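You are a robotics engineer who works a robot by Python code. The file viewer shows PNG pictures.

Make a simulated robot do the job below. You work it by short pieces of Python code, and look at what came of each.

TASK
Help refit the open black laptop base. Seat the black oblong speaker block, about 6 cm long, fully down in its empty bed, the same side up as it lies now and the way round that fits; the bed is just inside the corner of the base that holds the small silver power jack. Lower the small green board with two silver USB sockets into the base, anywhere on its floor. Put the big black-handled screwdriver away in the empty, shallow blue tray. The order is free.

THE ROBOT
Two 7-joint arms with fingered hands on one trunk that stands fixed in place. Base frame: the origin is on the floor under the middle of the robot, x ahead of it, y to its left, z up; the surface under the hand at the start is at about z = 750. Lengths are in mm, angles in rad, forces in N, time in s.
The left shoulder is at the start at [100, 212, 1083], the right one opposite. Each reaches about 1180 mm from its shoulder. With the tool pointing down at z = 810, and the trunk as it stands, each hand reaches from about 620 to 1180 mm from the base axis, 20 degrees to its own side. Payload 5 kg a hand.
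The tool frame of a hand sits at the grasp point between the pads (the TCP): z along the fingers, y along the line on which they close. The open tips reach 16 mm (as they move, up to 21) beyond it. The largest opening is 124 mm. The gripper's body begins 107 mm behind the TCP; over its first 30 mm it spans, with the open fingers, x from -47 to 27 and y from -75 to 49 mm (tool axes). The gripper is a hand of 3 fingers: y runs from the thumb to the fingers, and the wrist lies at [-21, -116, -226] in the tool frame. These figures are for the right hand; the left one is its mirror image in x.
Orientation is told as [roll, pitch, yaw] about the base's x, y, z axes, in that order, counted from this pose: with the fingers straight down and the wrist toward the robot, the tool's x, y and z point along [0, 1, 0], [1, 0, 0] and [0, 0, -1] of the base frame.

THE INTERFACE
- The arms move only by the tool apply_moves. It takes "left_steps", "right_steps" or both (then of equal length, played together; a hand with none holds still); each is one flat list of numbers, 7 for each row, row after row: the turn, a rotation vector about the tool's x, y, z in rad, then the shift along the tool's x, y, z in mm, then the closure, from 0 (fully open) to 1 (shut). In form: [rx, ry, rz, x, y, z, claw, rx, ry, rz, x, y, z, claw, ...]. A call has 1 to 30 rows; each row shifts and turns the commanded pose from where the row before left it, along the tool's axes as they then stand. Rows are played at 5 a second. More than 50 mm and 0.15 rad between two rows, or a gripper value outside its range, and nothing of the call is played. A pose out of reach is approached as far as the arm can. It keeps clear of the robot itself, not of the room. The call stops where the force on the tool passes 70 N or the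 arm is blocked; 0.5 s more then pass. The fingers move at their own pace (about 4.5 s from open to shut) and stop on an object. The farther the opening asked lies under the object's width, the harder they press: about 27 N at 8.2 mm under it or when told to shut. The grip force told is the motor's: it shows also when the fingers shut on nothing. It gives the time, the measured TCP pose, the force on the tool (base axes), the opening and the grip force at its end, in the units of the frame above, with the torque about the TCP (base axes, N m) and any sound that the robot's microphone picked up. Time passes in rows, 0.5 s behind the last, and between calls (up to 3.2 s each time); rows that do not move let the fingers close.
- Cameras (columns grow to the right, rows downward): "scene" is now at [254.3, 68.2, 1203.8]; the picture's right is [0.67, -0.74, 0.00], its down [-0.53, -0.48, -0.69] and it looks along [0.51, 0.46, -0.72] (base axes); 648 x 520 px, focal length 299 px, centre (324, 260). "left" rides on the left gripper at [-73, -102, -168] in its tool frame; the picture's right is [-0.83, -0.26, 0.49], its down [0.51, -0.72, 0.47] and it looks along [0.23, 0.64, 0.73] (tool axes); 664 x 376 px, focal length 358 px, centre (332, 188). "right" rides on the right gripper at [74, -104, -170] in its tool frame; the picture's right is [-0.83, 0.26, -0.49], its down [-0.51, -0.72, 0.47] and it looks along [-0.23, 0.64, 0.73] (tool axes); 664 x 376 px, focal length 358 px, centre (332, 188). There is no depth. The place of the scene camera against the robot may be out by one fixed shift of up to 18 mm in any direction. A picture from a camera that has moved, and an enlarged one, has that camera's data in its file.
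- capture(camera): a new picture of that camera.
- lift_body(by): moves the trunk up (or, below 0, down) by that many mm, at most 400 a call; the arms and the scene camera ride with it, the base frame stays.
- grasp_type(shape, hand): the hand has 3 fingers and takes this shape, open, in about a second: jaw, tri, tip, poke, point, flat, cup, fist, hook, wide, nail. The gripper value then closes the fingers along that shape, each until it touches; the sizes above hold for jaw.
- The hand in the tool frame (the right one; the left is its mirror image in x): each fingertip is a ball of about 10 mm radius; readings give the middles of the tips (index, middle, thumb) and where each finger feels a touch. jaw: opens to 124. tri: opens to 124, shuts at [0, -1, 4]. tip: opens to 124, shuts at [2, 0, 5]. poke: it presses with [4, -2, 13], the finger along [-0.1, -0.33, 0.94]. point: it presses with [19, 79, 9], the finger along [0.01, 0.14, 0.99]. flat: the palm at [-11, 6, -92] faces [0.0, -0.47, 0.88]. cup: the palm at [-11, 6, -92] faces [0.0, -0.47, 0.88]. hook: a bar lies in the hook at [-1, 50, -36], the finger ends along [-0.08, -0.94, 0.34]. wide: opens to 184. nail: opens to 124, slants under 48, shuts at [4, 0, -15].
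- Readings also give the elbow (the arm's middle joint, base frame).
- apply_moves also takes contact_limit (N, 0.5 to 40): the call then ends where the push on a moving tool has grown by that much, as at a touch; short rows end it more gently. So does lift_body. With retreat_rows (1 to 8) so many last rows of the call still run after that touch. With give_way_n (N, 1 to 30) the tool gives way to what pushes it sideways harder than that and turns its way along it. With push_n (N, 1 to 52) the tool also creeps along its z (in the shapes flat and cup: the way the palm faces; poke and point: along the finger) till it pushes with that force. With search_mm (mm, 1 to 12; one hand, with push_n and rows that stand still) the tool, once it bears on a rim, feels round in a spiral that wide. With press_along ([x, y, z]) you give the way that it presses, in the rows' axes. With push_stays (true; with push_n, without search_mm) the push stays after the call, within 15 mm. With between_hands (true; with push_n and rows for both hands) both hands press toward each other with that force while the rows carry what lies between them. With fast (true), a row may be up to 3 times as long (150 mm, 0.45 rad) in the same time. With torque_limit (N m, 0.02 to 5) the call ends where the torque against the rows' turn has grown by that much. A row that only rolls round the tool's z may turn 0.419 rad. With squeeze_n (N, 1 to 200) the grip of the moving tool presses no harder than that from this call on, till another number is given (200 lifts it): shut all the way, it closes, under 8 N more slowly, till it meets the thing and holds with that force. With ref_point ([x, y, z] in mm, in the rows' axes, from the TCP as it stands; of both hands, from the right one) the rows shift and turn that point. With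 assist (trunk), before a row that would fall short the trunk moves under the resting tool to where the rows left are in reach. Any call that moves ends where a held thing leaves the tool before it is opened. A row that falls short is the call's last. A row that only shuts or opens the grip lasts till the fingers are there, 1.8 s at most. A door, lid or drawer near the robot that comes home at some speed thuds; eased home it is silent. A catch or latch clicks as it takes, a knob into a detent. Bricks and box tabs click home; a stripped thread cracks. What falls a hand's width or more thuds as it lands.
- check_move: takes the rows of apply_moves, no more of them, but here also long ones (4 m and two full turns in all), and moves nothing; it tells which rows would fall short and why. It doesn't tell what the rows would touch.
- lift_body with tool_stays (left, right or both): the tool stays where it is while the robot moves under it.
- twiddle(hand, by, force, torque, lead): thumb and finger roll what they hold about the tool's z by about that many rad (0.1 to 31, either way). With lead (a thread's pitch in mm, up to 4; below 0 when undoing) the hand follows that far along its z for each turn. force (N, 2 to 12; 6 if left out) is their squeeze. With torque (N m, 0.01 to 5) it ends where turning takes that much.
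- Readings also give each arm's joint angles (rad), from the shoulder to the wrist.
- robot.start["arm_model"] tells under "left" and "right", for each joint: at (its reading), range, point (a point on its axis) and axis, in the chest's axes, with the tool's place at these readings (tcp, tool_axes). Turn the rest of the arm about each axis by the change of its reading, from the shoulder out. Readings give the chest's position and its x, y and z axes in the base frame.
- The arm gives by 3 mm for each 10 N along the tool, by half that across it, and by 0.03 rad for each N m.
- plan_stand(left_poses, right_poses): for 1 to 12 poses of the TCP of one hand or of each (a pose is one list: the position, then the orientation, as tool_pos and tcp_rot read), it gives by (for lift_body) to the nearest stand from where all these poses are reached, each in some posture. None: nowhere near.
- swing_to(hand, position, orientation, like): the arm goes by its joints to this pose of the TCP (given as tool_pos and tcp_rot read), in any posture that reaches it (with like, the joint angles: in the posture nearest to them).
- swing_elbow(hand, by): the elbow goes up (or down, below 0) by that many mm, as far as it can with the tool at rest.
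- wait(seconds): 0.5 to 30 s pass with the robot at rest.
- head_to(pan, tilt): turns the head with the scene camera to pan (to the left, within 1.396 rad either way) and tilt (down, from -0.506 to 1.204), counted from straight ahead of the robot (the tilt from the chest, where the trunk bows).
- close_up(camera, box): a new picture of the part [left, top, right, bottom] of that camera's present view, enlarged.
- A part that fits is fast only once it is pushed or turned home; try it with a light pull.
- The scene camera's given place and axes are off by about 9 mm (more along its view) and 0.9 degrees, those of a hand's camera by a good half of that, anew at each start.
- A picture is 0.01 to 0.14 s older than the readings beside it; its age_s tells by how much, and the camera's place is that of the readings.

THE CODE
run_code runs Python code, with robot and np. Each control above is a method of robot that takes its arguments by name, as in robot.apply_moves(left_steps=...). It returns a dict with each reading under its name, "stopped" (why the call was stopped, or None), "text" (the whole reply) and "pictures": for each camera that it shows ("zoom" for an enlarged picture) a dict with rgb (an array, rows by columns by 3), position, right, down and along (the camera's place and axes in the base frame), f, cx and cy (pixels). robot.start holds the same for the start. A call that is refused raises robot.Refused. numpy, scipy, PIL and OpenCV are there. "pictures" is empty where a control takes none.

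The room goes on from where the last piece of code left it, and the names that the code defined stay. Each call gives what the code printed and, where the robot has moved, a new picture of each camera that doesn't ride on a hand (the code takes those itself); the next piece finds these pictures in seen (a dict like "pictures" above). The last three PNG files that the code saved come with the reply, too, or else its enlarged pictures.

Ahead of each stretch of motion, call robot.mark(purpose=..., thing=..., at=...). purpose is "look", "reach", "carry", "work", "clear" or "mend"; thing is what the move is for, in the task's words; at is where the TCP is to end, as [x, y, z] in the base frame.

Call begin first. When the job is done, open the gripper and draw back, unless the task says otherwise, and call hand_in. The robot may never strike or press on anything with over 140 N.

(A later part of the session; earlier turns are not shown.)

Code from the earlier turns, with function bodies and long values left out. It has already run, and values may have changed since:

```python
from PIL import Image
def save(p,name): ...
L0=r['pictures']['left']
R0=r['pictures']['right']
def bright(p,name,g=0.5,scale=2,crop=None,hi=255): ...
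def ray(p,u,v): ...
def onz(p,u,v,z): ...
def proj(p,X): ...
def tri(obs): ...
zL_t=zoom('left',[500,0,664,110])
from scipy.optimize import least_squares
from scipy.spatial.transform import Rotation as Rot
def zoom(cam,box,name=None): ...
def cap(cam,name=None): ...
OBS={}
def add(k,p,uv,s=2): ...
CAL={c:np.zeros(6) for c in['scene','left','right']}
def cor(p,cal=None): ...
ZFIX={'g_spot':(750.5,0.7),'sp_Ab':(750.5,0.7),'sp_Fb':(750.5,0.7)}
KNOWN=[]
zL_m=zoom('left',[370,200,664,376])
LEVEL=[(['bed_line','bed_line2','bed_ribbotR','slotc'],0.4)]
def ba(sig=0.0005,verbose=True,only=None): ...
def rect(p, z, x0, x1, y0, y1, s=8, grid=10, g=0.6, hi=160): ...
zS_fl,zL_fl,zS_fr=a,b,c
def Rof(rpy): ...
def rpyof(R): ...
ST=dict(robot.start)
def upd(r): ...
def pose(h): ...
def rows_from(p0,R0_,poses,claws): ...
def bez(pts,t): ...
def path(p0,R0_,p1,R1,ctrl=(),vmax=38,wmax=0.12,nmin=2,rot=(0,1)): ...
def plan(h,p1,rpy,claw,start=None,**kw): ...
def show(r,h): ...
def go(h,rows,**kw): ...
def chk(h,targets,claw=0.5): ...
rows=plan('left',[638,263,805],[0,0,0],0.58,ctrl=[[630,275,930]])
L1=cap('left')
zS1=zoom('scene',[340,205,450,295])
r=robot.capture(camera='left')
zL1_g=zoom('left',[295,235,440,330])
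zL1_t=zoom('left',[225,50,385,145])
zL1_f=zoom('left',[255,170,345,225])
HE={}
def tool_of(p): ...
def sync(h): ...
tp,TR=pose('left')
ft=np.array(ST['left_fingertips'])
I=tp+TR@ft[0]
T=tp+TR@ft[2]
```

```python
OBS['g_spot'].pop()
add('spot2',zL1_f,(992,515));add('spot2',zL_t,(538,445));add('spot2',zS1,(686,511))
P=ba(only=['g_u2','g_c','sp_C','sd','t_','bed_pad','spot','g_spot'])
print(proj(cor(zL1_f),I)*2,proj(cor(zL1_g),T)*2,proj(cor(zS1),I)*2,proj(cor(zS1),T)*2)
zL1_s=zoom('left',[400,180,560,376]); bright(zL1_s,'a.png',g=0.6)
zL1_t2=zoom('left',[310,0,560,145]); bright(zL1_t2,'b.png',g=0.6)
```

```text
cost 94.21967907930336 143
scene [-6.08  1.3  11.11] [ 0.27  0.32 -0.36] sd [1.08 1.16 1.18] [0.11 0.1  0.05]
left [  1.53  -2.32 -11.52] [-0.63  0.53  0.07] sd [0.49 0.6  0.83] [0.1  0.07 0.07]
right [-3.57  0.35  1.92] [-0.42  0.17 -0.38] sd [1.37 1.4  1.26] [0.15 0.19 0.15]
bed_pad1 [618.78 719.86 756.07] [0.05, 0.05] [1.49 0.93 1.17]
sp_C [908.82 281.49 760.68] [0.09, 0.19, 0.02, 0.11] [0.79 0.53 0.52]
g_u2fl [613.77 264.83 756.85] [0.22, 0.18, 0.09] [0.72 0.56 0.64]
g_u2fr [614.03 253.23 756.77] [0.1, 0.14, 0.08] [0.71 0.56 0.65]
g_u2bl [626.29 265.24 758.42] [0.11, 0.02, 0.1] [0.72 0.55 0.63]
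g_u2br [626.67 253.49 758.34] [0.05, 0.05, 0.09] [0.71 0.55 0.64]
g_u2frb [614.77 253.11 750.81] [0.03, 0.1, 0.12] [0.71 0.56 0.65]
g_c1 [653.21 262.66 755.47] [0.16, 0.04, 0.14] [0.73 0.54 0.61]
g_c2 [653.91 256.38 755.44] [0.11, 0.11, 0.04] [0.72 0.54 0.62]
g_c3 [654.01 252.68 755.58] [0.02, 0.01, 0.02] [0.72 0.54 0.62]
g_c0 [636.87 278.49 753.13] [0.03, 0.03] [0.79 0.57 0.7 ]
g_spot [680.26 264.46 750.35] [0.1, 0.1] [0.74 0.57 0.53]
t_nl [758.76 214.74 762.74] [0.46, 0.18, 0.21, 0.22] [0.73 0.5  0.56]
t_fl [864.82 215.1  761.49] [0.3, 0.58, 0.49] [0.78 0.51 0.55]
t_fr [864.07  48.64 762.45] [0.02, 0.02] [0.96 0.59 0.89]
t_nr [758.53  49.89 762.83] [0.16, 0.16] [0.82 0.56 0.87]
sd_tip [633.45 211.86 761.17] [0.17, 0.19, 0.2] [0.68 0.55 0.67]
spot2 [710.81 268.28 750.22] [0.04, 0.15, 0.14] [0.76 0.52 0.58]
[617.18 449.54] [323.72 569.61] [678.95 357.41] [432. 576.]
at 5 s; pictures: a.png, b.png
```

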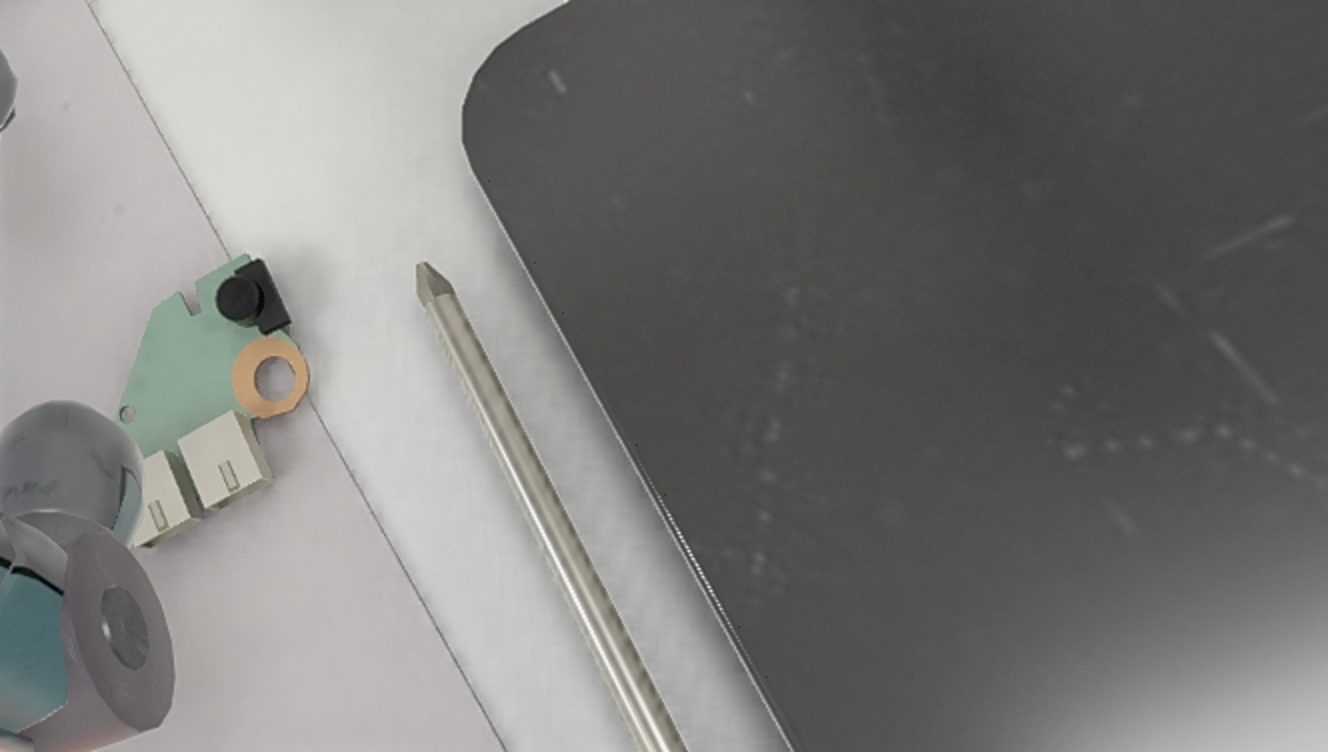

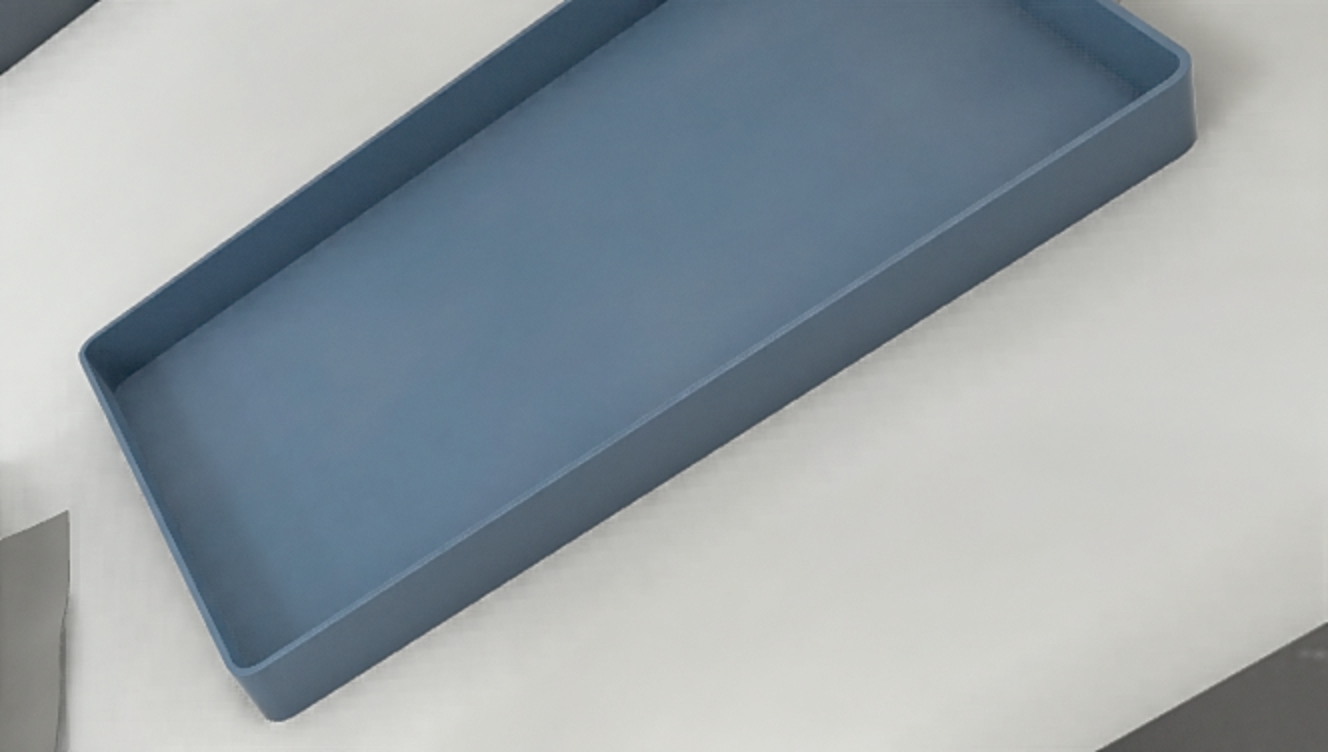

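```python
HE['left']=(np.array([-73,-102,-168.]),HE['left'][1]);HE['right']=(np.array([74,-104,-170.]),HE['right'][1])
def skey(p): return (p['cam'],)+tuple(np.round(p['position'],0))
STN={}
def cor(p,cal=None,stn=None):
    c=(cal or CAL)[p['cam']]+(STN if stn is None else stn).get(skey(p),0)
    if '_R' not in p:
        U,_,Vt=np.linalg.svd(np.array([p['right'],p['down'],p['along']],float).T);p['_R']=U@Vt
    Rm=p['_R'];R2=Rm@Rot.from_rotvec(c[3:]).as_matrix()
    return dict(position=np.array(p['position'])+Rm@c[:3],right=R2[:,0],down=R2[:,1],along=R2[:,2],f=p['f'],cx=p['cx'],cy=p['cy'],rgb=p.get('rgb'),cam=p['cam'])
def tool_true(p,stn=None):
    q=cor(p,{p['cam']:np.zeros(6)},stn); return tool_of(q)
# TOOLPTS: (picture,u,v,hand picture of the same moment,point in tool frame,sigma)
TOOLPTS=[(zL1_f,617/2,445/2,L1,ft[0],0.003),(zL1_g,318/2,555/2,L1,ft[2],0.005),(zS1,670/2,368/2,L1,ft[0],0.0015),(zS1,440/2,570/2,L1,ft[2],0.003),
 (zS_fl,304/2,825/2,L0,np.array(robot.start['left_fingertips'][2]),0.002),(zS_fl,1078/2,640/2,L0,np.array(robot.start['left_fingertips'][0]),0.002),
 (zL_fl,662/2,600/2,L0,np.array(robot.start['left_fingertips'][1]),0.003),(zL_fl,838/2,492/2,L0,np.array(robot.start['left_fingertips'][0]),0.003)]
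def ba(sig=0.0004,only=None):
    ks=[k for k in OBS if len(OBS[k])>1]
    X0=[tri([(cor(p),u,v) for p,u,v in OBS[k]])[0] for k in ks]
    cams=['scene','left','right']
    pics={}
    for i,k in enumerate(ks):
        for p,u,v in OBS[k]: pics.setdefault(id(p),(p,[],[]));pics[id(p)][1].append(i);pics[id(p)][2].append((u,v))
    sk=sorted({skey(p) for p,_,_ in pics.values()}|{skey(t[0]) for t in TOOLPTS}|{skey(t[3]) for t in TOOLPTS})
    n0=18+6*len(sk)
    x0=np.concatenate([CAL[c] for c in cams]+[STN.get(s,np.zeros(6)) for s in sk]+X0)
    def res(x):
        cal={c:x[6*i:6*i+6] for i,c in enumerate(cams)};stn={s:x[18+6*i:24+6*i] for i,s in enumerate(sk)}
        XX=x[n0:].reshape(-1,3)
        r=[cal['scene']/np.array([8,8,10,.009,.009,.009]),cal['left']/np.array([2.7,2.7,5,.005,.005,.005]),cal['right']/np.array([2.7,2.7,5,.005,.005,.005])]
        for s in sk: r.append(stn[s]/(np.array([.3,.3,.3,.0006,.0006,.0006]) if s[0]=='scene' else np.array([.7,.7,.7,.001,.001,.001])))
        for p,ii,uv in pics.values():
            c=cor(p,cal,stn);Q=XX[ii]-c['position'];a=Q@c['along']
            pr=np.stack([c['cx']+c['f']*(Q@c['right'])/a,c['cy']+c['f']*(Q@c['down'])/a],1)
            r.append(((pr-np.array(uv))/p['f']/max(p.get('sig',sig),0.6/p['f'])).ravel())
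        r.append([(XX[ks.index(k),2]-z)/s for k,(z,s) in ZFIX.items() if k in ks])
        for grp,s in LEVEL:
            z=np.array([XX[ks.index(k),2] for k in grp]); r.append((z-z.mean())/s)
        for p,u,v,hp,Xt,s in TOOLPTS:
            tp,TR=tool_true(hp,stn); r.append((proj(cor(p,cal,stn),tp+TR@Xt)-[u,v])/p['f']/s)
        return np.concatenate(r)
    s=least_squares(res,x0,x_scale=np.concatenate([np.tile([1,1,1,.002,.002,.002],3+len(sk)),np.ones(3*len(ks))]),loss='soft_l1',f_scale=2.5,max_nfev=25)
    for i,c in enumerate(cams): CAL[c]=s.x[6*i:6*i+6]
    for i,c in enumerate(sk): STN[c]=s.x[18+6*i:24+6*i]
    P={k:s.x[n0+3*i:n0+3+3*i] for i,k in enumerate(ks)}
    sd=np.sqrt(np.diag(np.linalg.inv(s.jac.T@s.jac)))
    print('cost',2*s.cost,len(s.fun)-len(x0),'max',np.abs(s.fun).max())
    for i,c in enumerate(cams): print(c,CAL[c][:3],np.degrees(CAL[c][3:]),'sd',sd[6*i:6*i+3],np.degrees(sd[6*i+3:6*i+6]))
    for c in sk: print(c[0],np.array(c[1:]),STN[c][:3],np.degrees(STN[c][3:]))
    for i,k in enumerate(ks):
        e=tri([(cor(p),u,v) for p,u,v in OBS[k]])[1]
        if only is None or any(k.startswith(o) for o in only) or max(e)>0.7: print(k,P[k],e,sd[n0+3*i:n0+3+3*i])
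    return P
add('t_nr',zL1_t2,(1187,60));add('scratch',zL1_s,(557,82))
ZFIX['spot2']=(750.5,0.7)
P=ba(only=['g_u2f','g_c','sp_C','sd','t_','bed_pad','spot','g_spot','scr'])
print(tool_true(L1)[0],tool_true(L0)[0])
```

```text
cost 100.26732680257564 156 max 2.9730424086141447
scene [-6.25  0.82  5.99] [ 0.04  0.24 -0.31] sd [1.58 1.28 1.37] [0.12 0.14 0.11]
left [  2.77  -1.93 -14.87] [-0.73  0.62  0.04] sd [0.6  0.73 0.88] [0.14 0.11 0.13]
right [-1.32  1.9  -0.62] [-0.55  0.15 -0.4 ] sd [1.72 1.79 1.51] [0.2  0.21 0.17]
left [ 338.  509. 1205.] [-0.02  0.18  0.12] [-0.01 -0.02 -0.03]
left [535. 189. 972.] [ 0.26 -0.09  0.3 ] [-0.01  0.03  0.03]
right [ 696.  113. 1207.] [-0.09  0.12 -0.01] [-0.02  0.01 -0.01]
scene [ 254.   68. 1204.] [-0.01  0.    0.01] [ 0.  0. -0.]
bed_pad1 [614.67 717.92 757.19] [0.01, 0.01] [1.38 1.15 1.05]
sp_C [906.55 279.59 760.44] [0.04, 0.17, 0.04, 0.12] [1.2  1.06 0.49]
g_u2fl [610.7  262.85 757.68] [0.21, 0.15, 0.1] [0.85 0.82 0.52]
g_u2fr [610.96 251.24 757.61] [0.09, 0.12, 0.07] [0.85 0.83 0.53]
g_u2frb [611.69 251.11 751.64] [0.04, 0.12, 0.14] [0.86 0.83 0.54]
g_c1 [650.21 260.69 756.17] [0.18, 0.05, 0.14] [0.88 0.82 0.49]
g_c2 [650.91 254.39 756.14] [0.09, 0.08, 0.04] [0.88 0.83 0.49]
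g_c3 [651.01 250.7  756.28] [0.05, 0.03, 0.02] [0.88 0.83 0.49]
g_c0 [633.77 276.54 753.91] [0.05, 0.05] [0.89 0.82 0.55]
g_spot [677.39 262.46 750.81] [0.08, 0.08] [0.91 0.85 0.46]
t_nl [755.89 212.73 763.24] [0.54, 0.29, 0.25, 0.25] [1.01 0.91 0.48]
t_fl [862.55 213.31 761.48] [0.37, 0.67, 0.59] [1.3  1.05 0.67]
t_fr [861.1   46.05 763.25] [0.09, 0.09] [1.43 1.25 0.92]
t_nr [755.1   47.16 764.62] [0.21, 0.28, 0.26] [1.19 1.13 0.75]
scratch [645.28 174.97 767.48] [0.24, 0.1, 0.15] [0.95 0.89 0.59]
sd_tip [630.44 209.83 762.01] [0.16, 0.2, 0.15] [0.89 0.85 0.57]
spot2 [707.92 266.33 750.66] [0.05, 0.13, 0.11] [0.93 0.85 0.43]
[637.23 261.7  803.15] [ 440.1   581.83 1036.3 ]
at 5 s; pictures: none, as the robot has not moved
```

```python
ZFIX={'g_spot':(750.5,5)}
LEVEL=[(['bed_line','bed_line2','bed_ribbotR','slotc'],0.4),(['g_spot','spot2','sp_Ab','sp_Fb'],0.3)]
P=ba(only=['g_u2f','g_c','sp_C','sd','t_','bed_pad','spot','g_spot','scr','slotc','bed_line','sp_Ab'])
def tres():
    for p,u,v,hp,Xt,s in TOOLPTS:
        tp,TR=tool_true(hp);c=cor(p);X=tp+TR@Xt
        print(p['cam'],Xt,(proj(c,X)-[u,v])/p['f']*((X-c['position'])@c['along']))
tres()
```

```text
cost 98.16029155599762 157 max 3.076012836204119
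scene [-6.6   0.8   6.06] [ 0.09  0.29 -0.37] sd [1.53 1.13 1.36] [0.1  0.14 0.12]
left [  2.84  -1.84 -15.38] [-0.67  0.61  0.01] sd [0.58 0.66 0.94] [0.13 0.1  0.13]
right [-1.18  2.1  -1.61] [-0.52  0.15 -0.38] sd [1.7  1.79 1.63] [0.2  0.21 0.17]
left [ 338.  509. 1205.] [0.07 0.05 0.13] [-0.01 -0.   -0.03]
left [535. 189. 972.] [-0.1  -0.23 -0.09] [-0.    0.01  0.03]
right [ 696.  113. 1207.] [-0.08  0.14 -0.03] [-0.02  0.01 -0.01]
scene [ 254.   68. 1204.] [-0.01  0.    0.01] [ 0.  0. -0.]
bed_pad1 [614.48 717.12 758.11] [0.01, 0.01] [1.32 1.27 1.21]
bed_line [601.54 683.07 756.33] [0.01, 0.01] [1.21 1.16 1.06]
bed_line2 [587.34 683.03 756.3 ] [0.04, 0.04] [1.19 1.16 1.06]
sp_C [905.57 279.38 762.23] [0.03, 0.16, 0.05, 0.11] [1.36 1.05 1.24]
sp_Ab [905.09 339.6  752.32] [0.04, 0.04, 0.01] [1.38 1.04 1.2 ]
g_u2fl [610.35 262.62 759.07] [0.21, 0.15, 0.1] [0.87 0.83 1.07]
g_u2fr [610.61 251.03 759.02] [0.09, 0.11, 0.06] [0.88 0.83 1.09]
g_u2frb [611.34 250.9  753.06] [0.03, 0.13, 0.14] [0.88 0.84 1.1 ]
g_c1 [649.78 260.47 757.63] [0.18, 0.04, 0.15] [0.91 0.83 1.09]
g_c2 [650.47 254.19 757.6 ] [0.09, 0.09, 0.04] [0.92 0.83 1.1 ]
g_c3 [650.57 250.5  757.75] [0.05, 0.03, 0.02] [0.92 0.83 1.1 ]
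g_c0 [633.38 276.29 755.32] [0.05, 0.05] [0.91 0.83 1.1 ]
g_spot [676.89 262.25 752.35] [0.08, 0.08] [0.96 0.85 1.15]
t_nl [755.22 212.63 764.87] [0.53, 0.27, 0.23, 0.26] [1.1  0.91 1.18]
t_fl [861.67 213.23 763.23] [0.37, 0.67, 0.59] [1.42 1.04 1.32]
t_fr [860.16  46.35 765.13] [0.1, 0.1] [1.56 1.25 1.54]
t_nr [754.45  47.42 766.29] [0.21, 0.27, 0.25] [1.26 1.13 1.35]
scratch [644.8  174.94 769.02] [0.23, 0.09, 0.15] [1.   0.89 1.2 ]
sd_tip [630.03 209.71 763.5 ] [0.16, 0.2, 0.15] [0.93 0.85 1.15]
slotc [488.72 404.59 755.87] [0.16, 0.16] [0.83 0.9  1.01]
spot2 [707.32 266.09 752.28] [0.06, 0.14, 0.11] [0.99 0.85 1.14]
left [ -1.9  35.1 -12. ] [0.04 0.4 ]
left [ -1.9 -35.9 -12.8] [-0.02 -0.42]
scene [ -1.9  35.1 -12. ] [ 0.83 -1.01]
scene [ -1.9 -35.9 -12.8] [-1.54  1.39]
scene [ -0.2 -71.9   1.7] [ 0.12 -0.94]
scene [-9.1 70.7  4.3] [-0.37  0.34]
left [16.3 71.   4.8] [0.14 0.91]
left [-9.1 70.7  4.3] [ 0.97 -0.22]
at 5 s; pictures: none, as the robot has not moved
```

```python
CMD={'left':(np.array([637.4,261.3,803.8]),Rof([-0.002,0.001,0.001])),'right':pose('right')}
def pose(h): return CMD[h]
def adv(h,rows):
    p,R=CMD[h]
    for r in np.array(rows).reshape(-1,7): p=p+R@r[3:6];R=R@Rot.from_rotvec(r[:3]).as_matrix()
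    return p,R
def meas(h):
    tp,TR=tool_of(cap(h)); return (tp+np.array(ST[h+'_tool_pos']))/2,TR,tp
def go(h,rows,**kw):
    r=upd(robot.apply_moves(**{h+'_steps':rows},**kw)); CMD[h]=adv(h,rows); show(r,h)
    m=meas(h); print(' cmd',CMD[h][0],np.round(rpyof(CMD[h][1]),4).tolist(),'cam',m[2],np.round(rpyof(m[1]),4).tolist())
    if r['stopped'] or 'push_n' in kw or 'give_way_n' in kw: CMD[h]=(m[0],CMD[h][1])
    return r
rows=plan('left',[631.1,259.3,756],[0,0,0],0.58,ctrl=[[631.1,259.3,790]],vmax=16)
r=go('left',rows)
L2=cap('left')
zL2=zoom('left',[255,170,400,330]); bright(zL2,'a.png',g=0.7)
zS2=zoom('scene',[340,240,412,298]); bright(zS2,'b.png',g=0.7)
```

```text
stopped: None t 5.8
  left_tool_pos [631.7, 262.4, 756.9]
  left_tcp_rot [-0.002, 0.001, 0.001]
  left_ft_force [0.1, 0.5, -0.3]
  left_torque [-0.02, 0.01, 0.0]
  left_width 51.8
  left_gripper_force 0.0
  left_shape nail
  left_fingertips [[-1.9, 35.1, -12.0], [12.6, -5.0, -56.3], [-1.9, -35.9, -12.8]]
  left_joint angles [-0.389, 2.054, 0.658, 2.321, 0.73, -0.948, 1.541]
  left_elbow [319.8, 622.4, 1185.7]
  left joints allow a turn about the tool's z of [0.698, -1.745]
 cmd [631.1 259.3 756. ] [0.0, 0.0, -0.0] cam [630.97 261.88 754.63] [-0.0013, 0.0017, 0.002]
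at 6 s; pictures: scene, a.png, b.png
```

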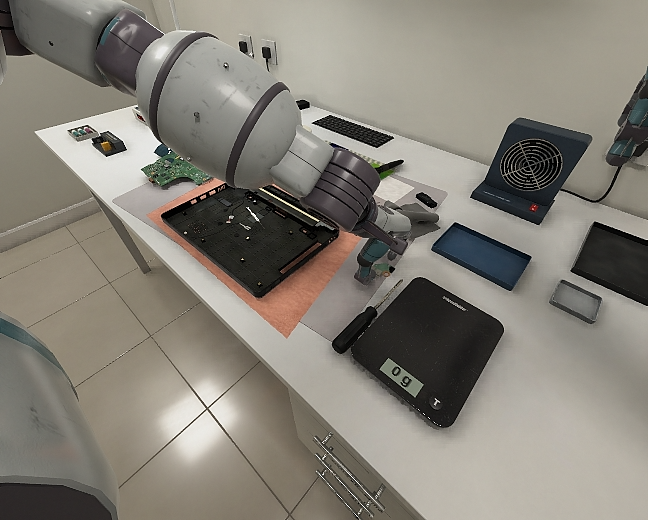

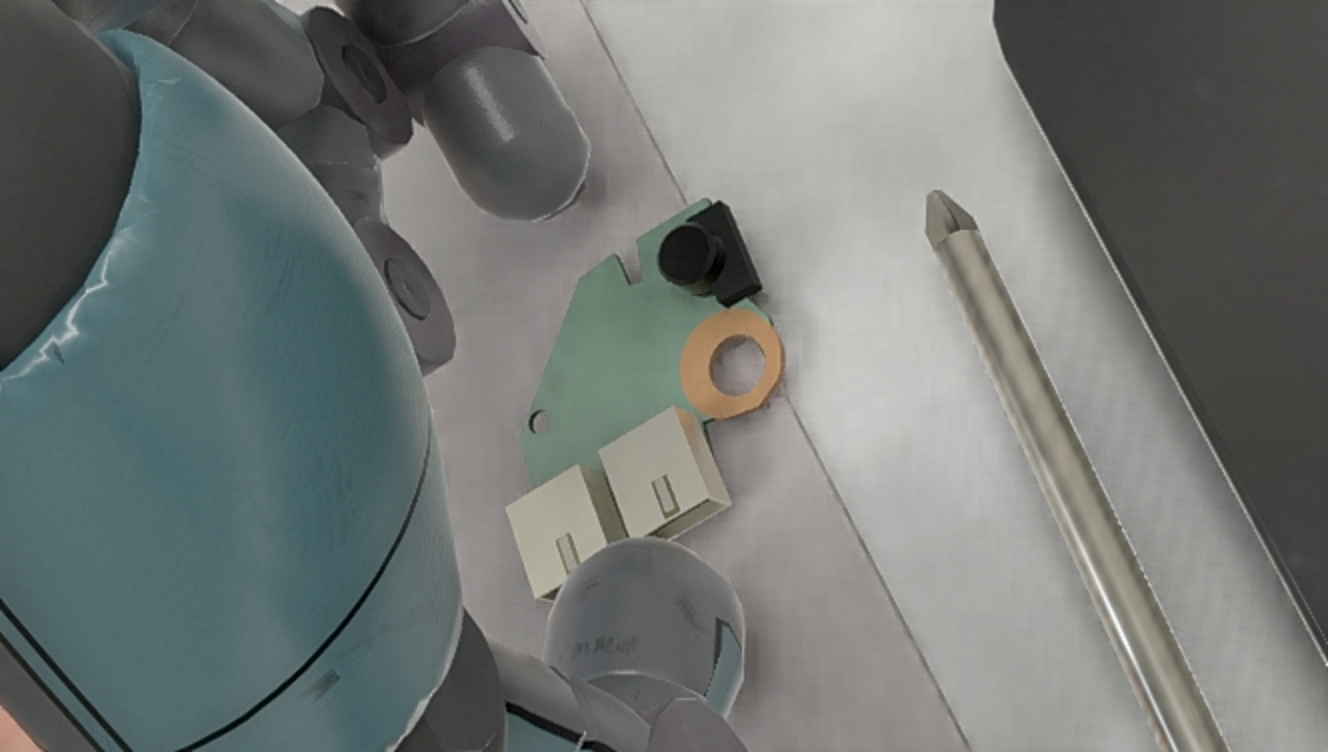

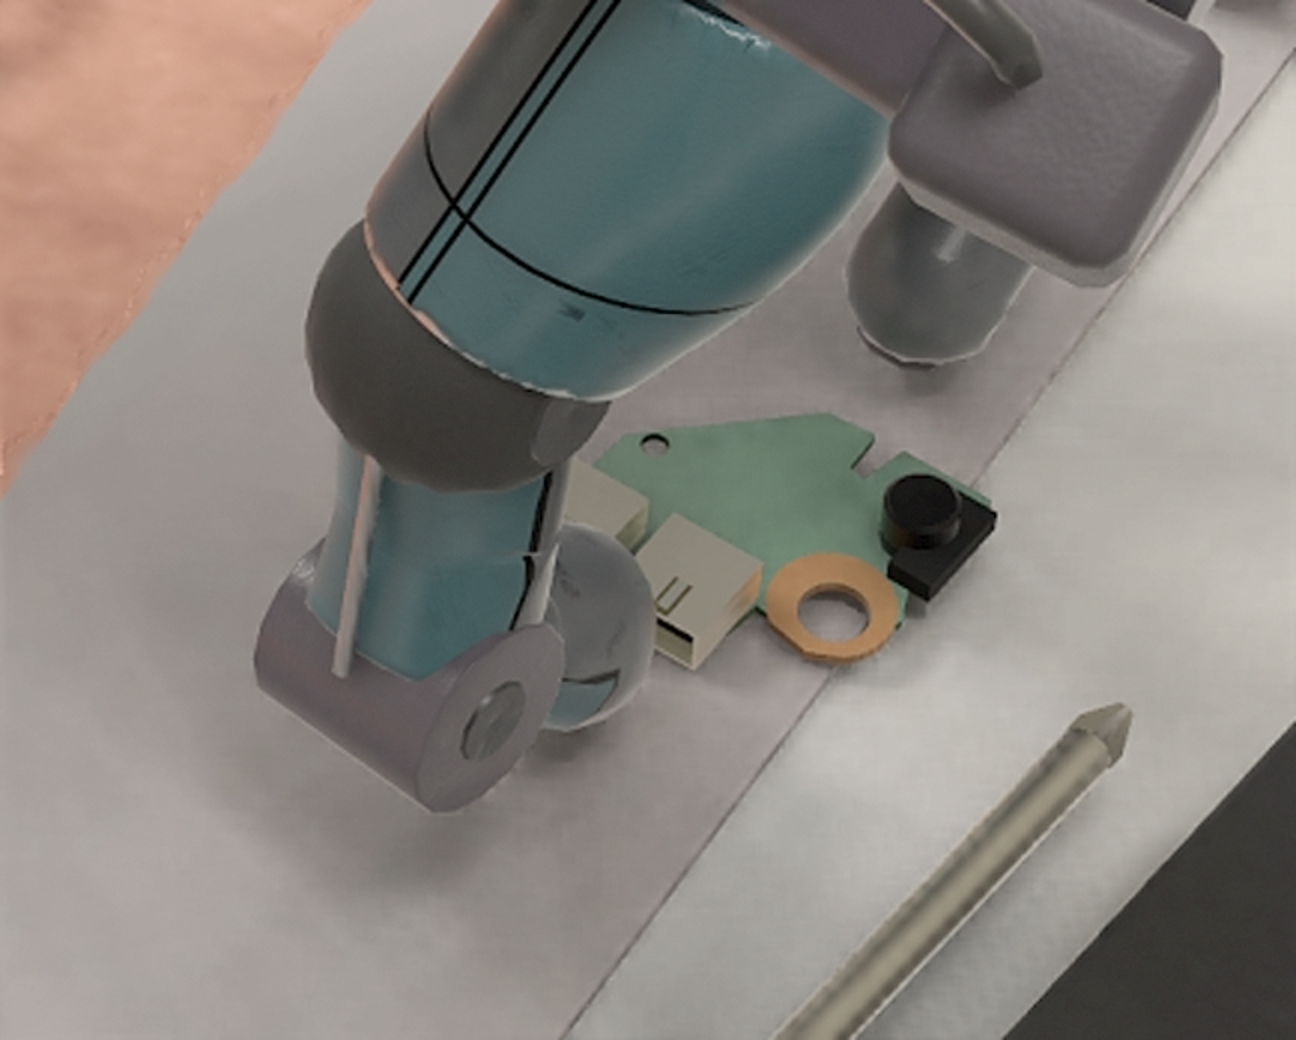

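```python
for k,uv in {'g_u1bl':(505,509),'g_u1br':(579,465),'g_u2bl':(598,451),'g_u2br':(674,406),'g_u2fr':(709,497),'g_u2frb':(732,505),'g_hole':(539,422),'g_ring':(737,364),'g_c1':(579,278),'g_c2':(614,253),'g_c3':(635,240),'g_blk':(721,200),'sd_tip':(935,191)}.items(): add(k,zL2,uv)
TOOLPTS+= [(zS2,925/2,283/2,L2,ft[0],0.0015),(zS2,562/2,628/2,L2,ft[2],0.003)]
P=ba(only=['g_u2f','g_c','sp_C','sd','bed_pad','spot','g_spot','sp_Ab']);tres()
print(tool_true(L1)[0],tool_true(L2)[0])
```

```text
cost 106.03544718118818 187 max 3.0862903223001594
scene [-6.6   0.96  6.18] [ 0.1   0.27 -0.35] sd [1.48 1.07 1.26] [0.1  0.13 0.11]
left [  2.9   -1.93 -15.43] [-0.68  0.59  0.04] sd [0.54 0.63 0.92] [0.13 0.1  0.12]
right [-1.3   2.16 -1.42] [-0.52  0.14 -0.37] sd [1.65 1.77 1.62] [0.19 0.21 0.17]
left [ 338.  509. 1205.] [0.04 0.11 0.14] [-0.01 -0.01 -0.03]
left [529. 189. 923.] [ 0.01 -0.27 -0.28] [ 0.01 -0.    0.  ]
left [535. 189. 972.] [-0.09 -0.02  0.17] [-0.01  0.01  0.02]
right [ 696.  113. 1207.] [-0.09  0.14 -0.03] [-0.02  0.01 -0.01]
scene [ 254.   68. 1204.] [-0.01  0.    0.01] [ 0.  0. -0.]
bed_pad1 [614.54 717.5  758.  ] [0.01, 0.01] [1.29 1.18 1.13]
sp_C [905.68 279.59 761.9 ] [0.03, 0.17, 0.05, 0.11] [1.2  0.9  1.09]
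sp_Ab [905.2  339.83 752.01] [0.03, 0.04, 0.01] [1.22 0.91 1.06]
g_u2fl [610.36 262.83 758.8 ] [0.21, 0.15, 0.1] [0.76 0.69 0.94]
g_u2fr [610.62 251.24 758.8 ] [0.11, 0.08, 0.1, 0.11] [0.77 0.69 0.95]
g_u2frb [611.36 251.11 752.79] [0.06, 0.17, 0.1, 0.11] [0.77 0.7  0.97]
g_c1 [649.85 260.64 757.29] [0.16, 0.04, 0.17, 0.07] [0.8  0.69 0.95]
g_c2 [650.48 254.4  757.35] [0.12, 0.07, 0.01, 0.08] [0.81 0.69 0.96]
g_c3 [650.54 250.74 757.52] [0.09, 0.02, 0.07, 0.14] [0.81 0.69 0.97]
g_c0 [633.39 276.51 755.05] [0.05, 0.05] [0.81 0.7  0.98]
g_spot [676.91 262.46 752.05] [0.08, 0.08] [0.85 0.71 1.01]
sd_tip [630.04 209.9  763.15] [0.19, 0.19, 0.13, 0.07] [0.82 0.69 1.02]
spot2 [707.36 266.3  751.97] [0.06, 0.14, 0.11] [0.87 0.71 1.01]
left [ -1.9  35.1 -12. ] [0.08 0.43]
left [ -1.9 -35.9 -12.8] [ 0.03 -0.41]
scene [ -1.9  35.1 -12. ] [ 0.84 -0.95]
scene [ -1.9 -35.9 -12.8] [-1.52  1.44]
scene [ -0.2 -71.9   1.7] [ 0.13 -0.91]
scene [-9.1 70.7  4.3] [-0.39  0.35]
left [16.3 71.   4.8] [0.2  0.94]
left [-9.1 70.7  4.3] [ 1.02 -0.19]
scene [ -1.9  35.1 -12. ] [ 0.08 -0.18]
scene [ -1.9 -35.9 -12.8] [-0.21 -0.59]
[637.21 262.03 803.41] [631.01 261.67 754.97]
at 6 s; pictures: none, as the robot has not moved
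```

```python
r=go('left',[0,0,0,-1.5,0,2.5,0.58]+[0,0,0,0,0,0,0.58]*4,push_n=3)
r=go('left',[0,0,0,0,0,0,1.0]*2,push_n=3,squeeze_n=5)
print(r['text'])
L3=cap('left')
zL3=zoom('left',[255,170,400,330]); bright(zL3,'a.png',g=0.7)
zS3=zoom('scene',[340,240,412,298]); bright(zS3,'b.png',g=0.7)
```

```text
stopped: None t 7.2
  left_tool_pos [631.0, 260.6, 750.9]
  left_tcp_rot [0.0, -0.003, 0.0]
  left_ft_force [-0.8, 0.7, 4.0]
  left_mean force [0.36, 0.34, 1.95]
  left_torque [-0.01, -0.1, 0.02]
  left_width 51.8
  left_gripper_force 0.1
  left_shape nail
  left_fingertips [[-2.7, 34.7, -12.1], [12.6, -5.0, -56.3], [-2.1, -36.7, -13.3]]
  left_touch [[-6.5, 32.2, -0.8], None, None]
  left_joint angles [-0.405, 2.059, 0.66, 2.32, 0.707, -0.946, 1.56]
  left_elbow [323.3, 625.2, 1183.8]
  right_mean force [-0.24, 0.2, 0.13]
  left joints allow a turn about the tool's z of [0.698, -1.745]
 cmd [631.1 257.8 753.5] [0.0, 0.0, -0.0] cam [630.42 259.68 749.39] [-0.0035, -0.0034, 0.0007]
stopped: None t 9.2
  left_tool_pos [631.4, 260.8, 749.8]
  left_tcp_rot [-0.001, -0.002, 0.0]
  left_ft_force [-0.6, 1.2, 2.4]
  left_mean force [-1.13, 0.95, 3.31]
  left_torque [0.0, -0.05, 0.0]
  left_width 31.2
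  left_gripper_force 4.7
  left_shape nail
  left_fingertips [[-4.8, 24.4, -14.3], [13.3, -4.2, -66.9], [-3.1, -28.3, -16.1]]
  left_touch [[-3.1, 19.1, -6.4], None, [1.2, -20.3, -6.9]]
  left_joint angles [-0.405, 2.059, 0.66, 2.318, 0.709, -0.946, 1.559]
  left_elbow [323.2, 626.3, 1183.5]
  right_mean force [0.19, 0.4, 0.41]
  left joints allow a turn about the tool's z of [0.698, -1.745]
 cmd [630.71 260.14 750.15] [0.0, 0.0, -0.0] cam [631.78 260.15 748.46] [-0.0022, -0.0012, 0.0002]
time_s: 9.2
left_tool_pos: [631.4, 260.8, 749.8]
left_tcp_rot: [-0.001, -0.002, 0.0]
left_ft_force: [-0.6, 1.2, 2.4]
left_mean force: [-1.13, 0.95, 3.31]
left_torque: [0.0, -0.05, 0.0]
left_width: 31.2
left_gripper_force: 4.7
left_shape: nail
left_fingertips: [[-4.8, 24.4, -14.3], [13.3, -4.2, -66.9], [-3.1, -28.3, -16.1]]
left_touch: [[-3.1, 19.1, -6.4], -, [1.2, -20.3, -6.9]]
left_joint angles: [-0.405, 2.059, 0.66, 2.318, 0.709, -0.946, 1.559]
left_elbow: [323.2, 626.3, 1183.5]
right_tool_pos: [799.1, 39.3, 1037.7]
right_tcp_rot: [-0.001, 0.001, -0.001]
right_ft_force: [-0.5, -0.3, 0.7]
right_mean force: [0.19, 0.4, 0.41]
right_torque: [-0.01, 0.0, 0.0]
right_width: 123.6
right_gripper_force: 0.1
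right_shape: jaw
right_fingertips: [[8.8, 71.2, 4.2], [-16.0, 72.2, 5.6], [-0.4, -72.5, 2.4]]
right_joint angles: [1.904, 0.209, -0.763, 1.726, 0.62, -2.011, 0.885]
right_elbow: [559.2, -286.6, 970.1]
left joints allow a turn about the tool's z of: [0.698, -1.745]
trunk travel left (down, up): [-271.0, 292.0]
chest position: [83.1, -0.2, 1095.9]
chest axes: [[0.8059, 0.0, -0.592], [0.0, 1.0, 0.0], [0.592, 0.0, 0.8059]]
head pan, tilt: [0.735, 0.805]
at 9 s; pictures: scene, a.png, b.png
```

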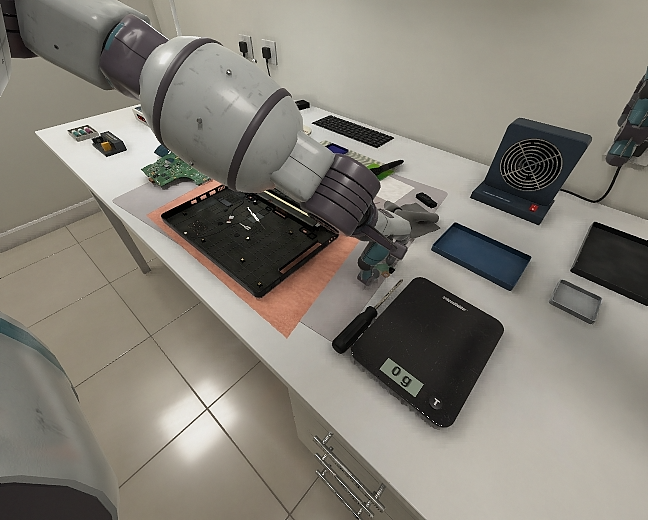

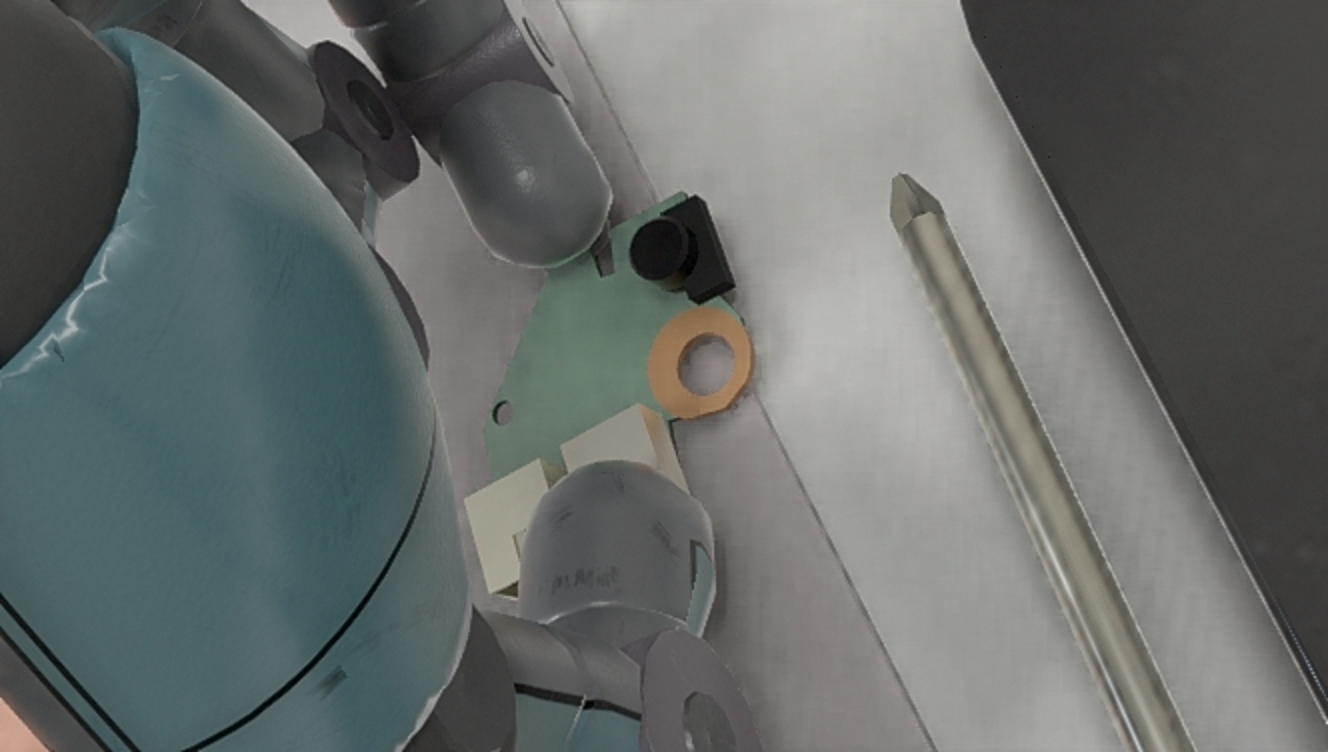

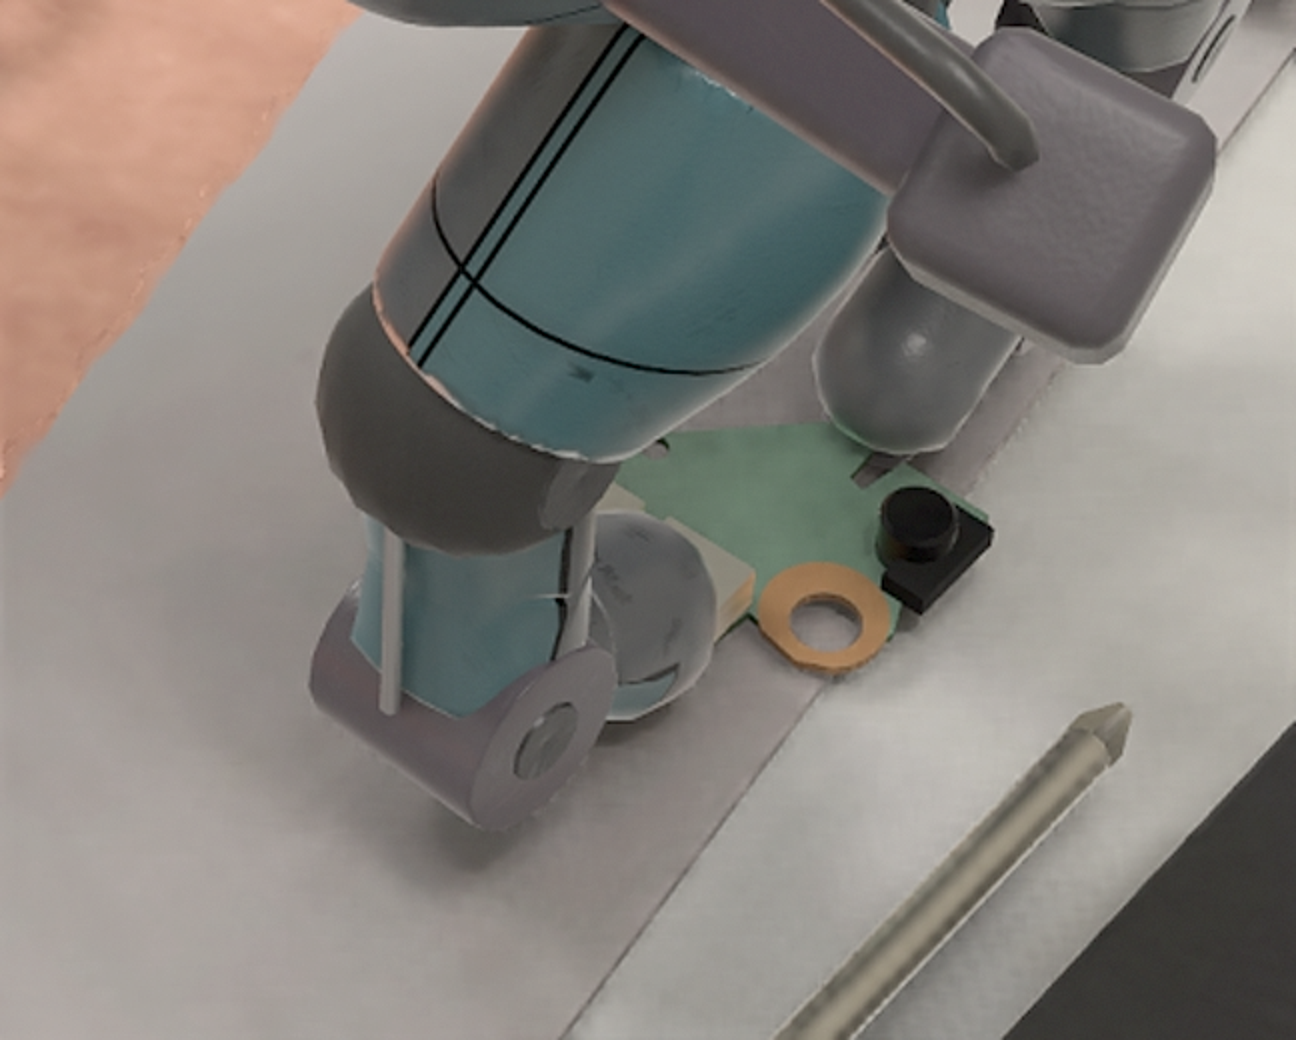

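```python
robot.mark(purpose='carry',thing='small green board with two USB sockets',at=[530,462,756])
def show(r,h):
    print('stopped:',r['stopped'],'t',r.get('time_s'))
    o='right' if h=='left' else 'left'
    for k,v in r.items():
        if (k.startswith(h) or k not in robot.start) and not k.startswith(o) and 'shape' not in k and 'allow' not in k: print(' ',k,v)
r=go('left',[0,0,0,0,0,-8,1.0]*5)
L4=cap('left')
zL4=zoom('left',[255,170,400,330]); bright(zL4,'a.png',g=0.7)
zS4=zoom('scene',[345,225,417,283]); bright(zS4,'b.png',g=0.7)
Image.fromarray(rect(zL_m,756,420,600,370,570,s=5,grid=20)).save('c.png')
```

```text
stopped: None t 10.6
  left_tool_pos [631.0, 258.5, 789.4]
  left_tcp_rot [0.0, -0.002, 0.0]
  left_ft_force [0.1, -0.8, 0.3]
  left_torque [-0.01, -0.01, -0.01]
  left_width 30.4
  left_gripper_force 5.1
  left_fingertips [[-4.8, 24.4, -14.3], [13.1, -2.6, -68.6], [-3.1, -28.3, -16.1]]
  left_touch [[-4.6, 19.3, -5.8], None, [1.9, -19.7, -5.9]]
  left_joint angles [-0.312, 2.046, 0.661, 2.339, 0.815, -0.963, 1.494]
  left_elbow [312.3, 628.1, 1201.5]
 cmd [631.59 260.48 789.13] [0.0, 0.0, -0.0] cam [630.29 259.54 787.57] [-0.0034, -0.0012, 0.0001]
at 11 s; pictures: scene, a.png, b.png, c.png
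```

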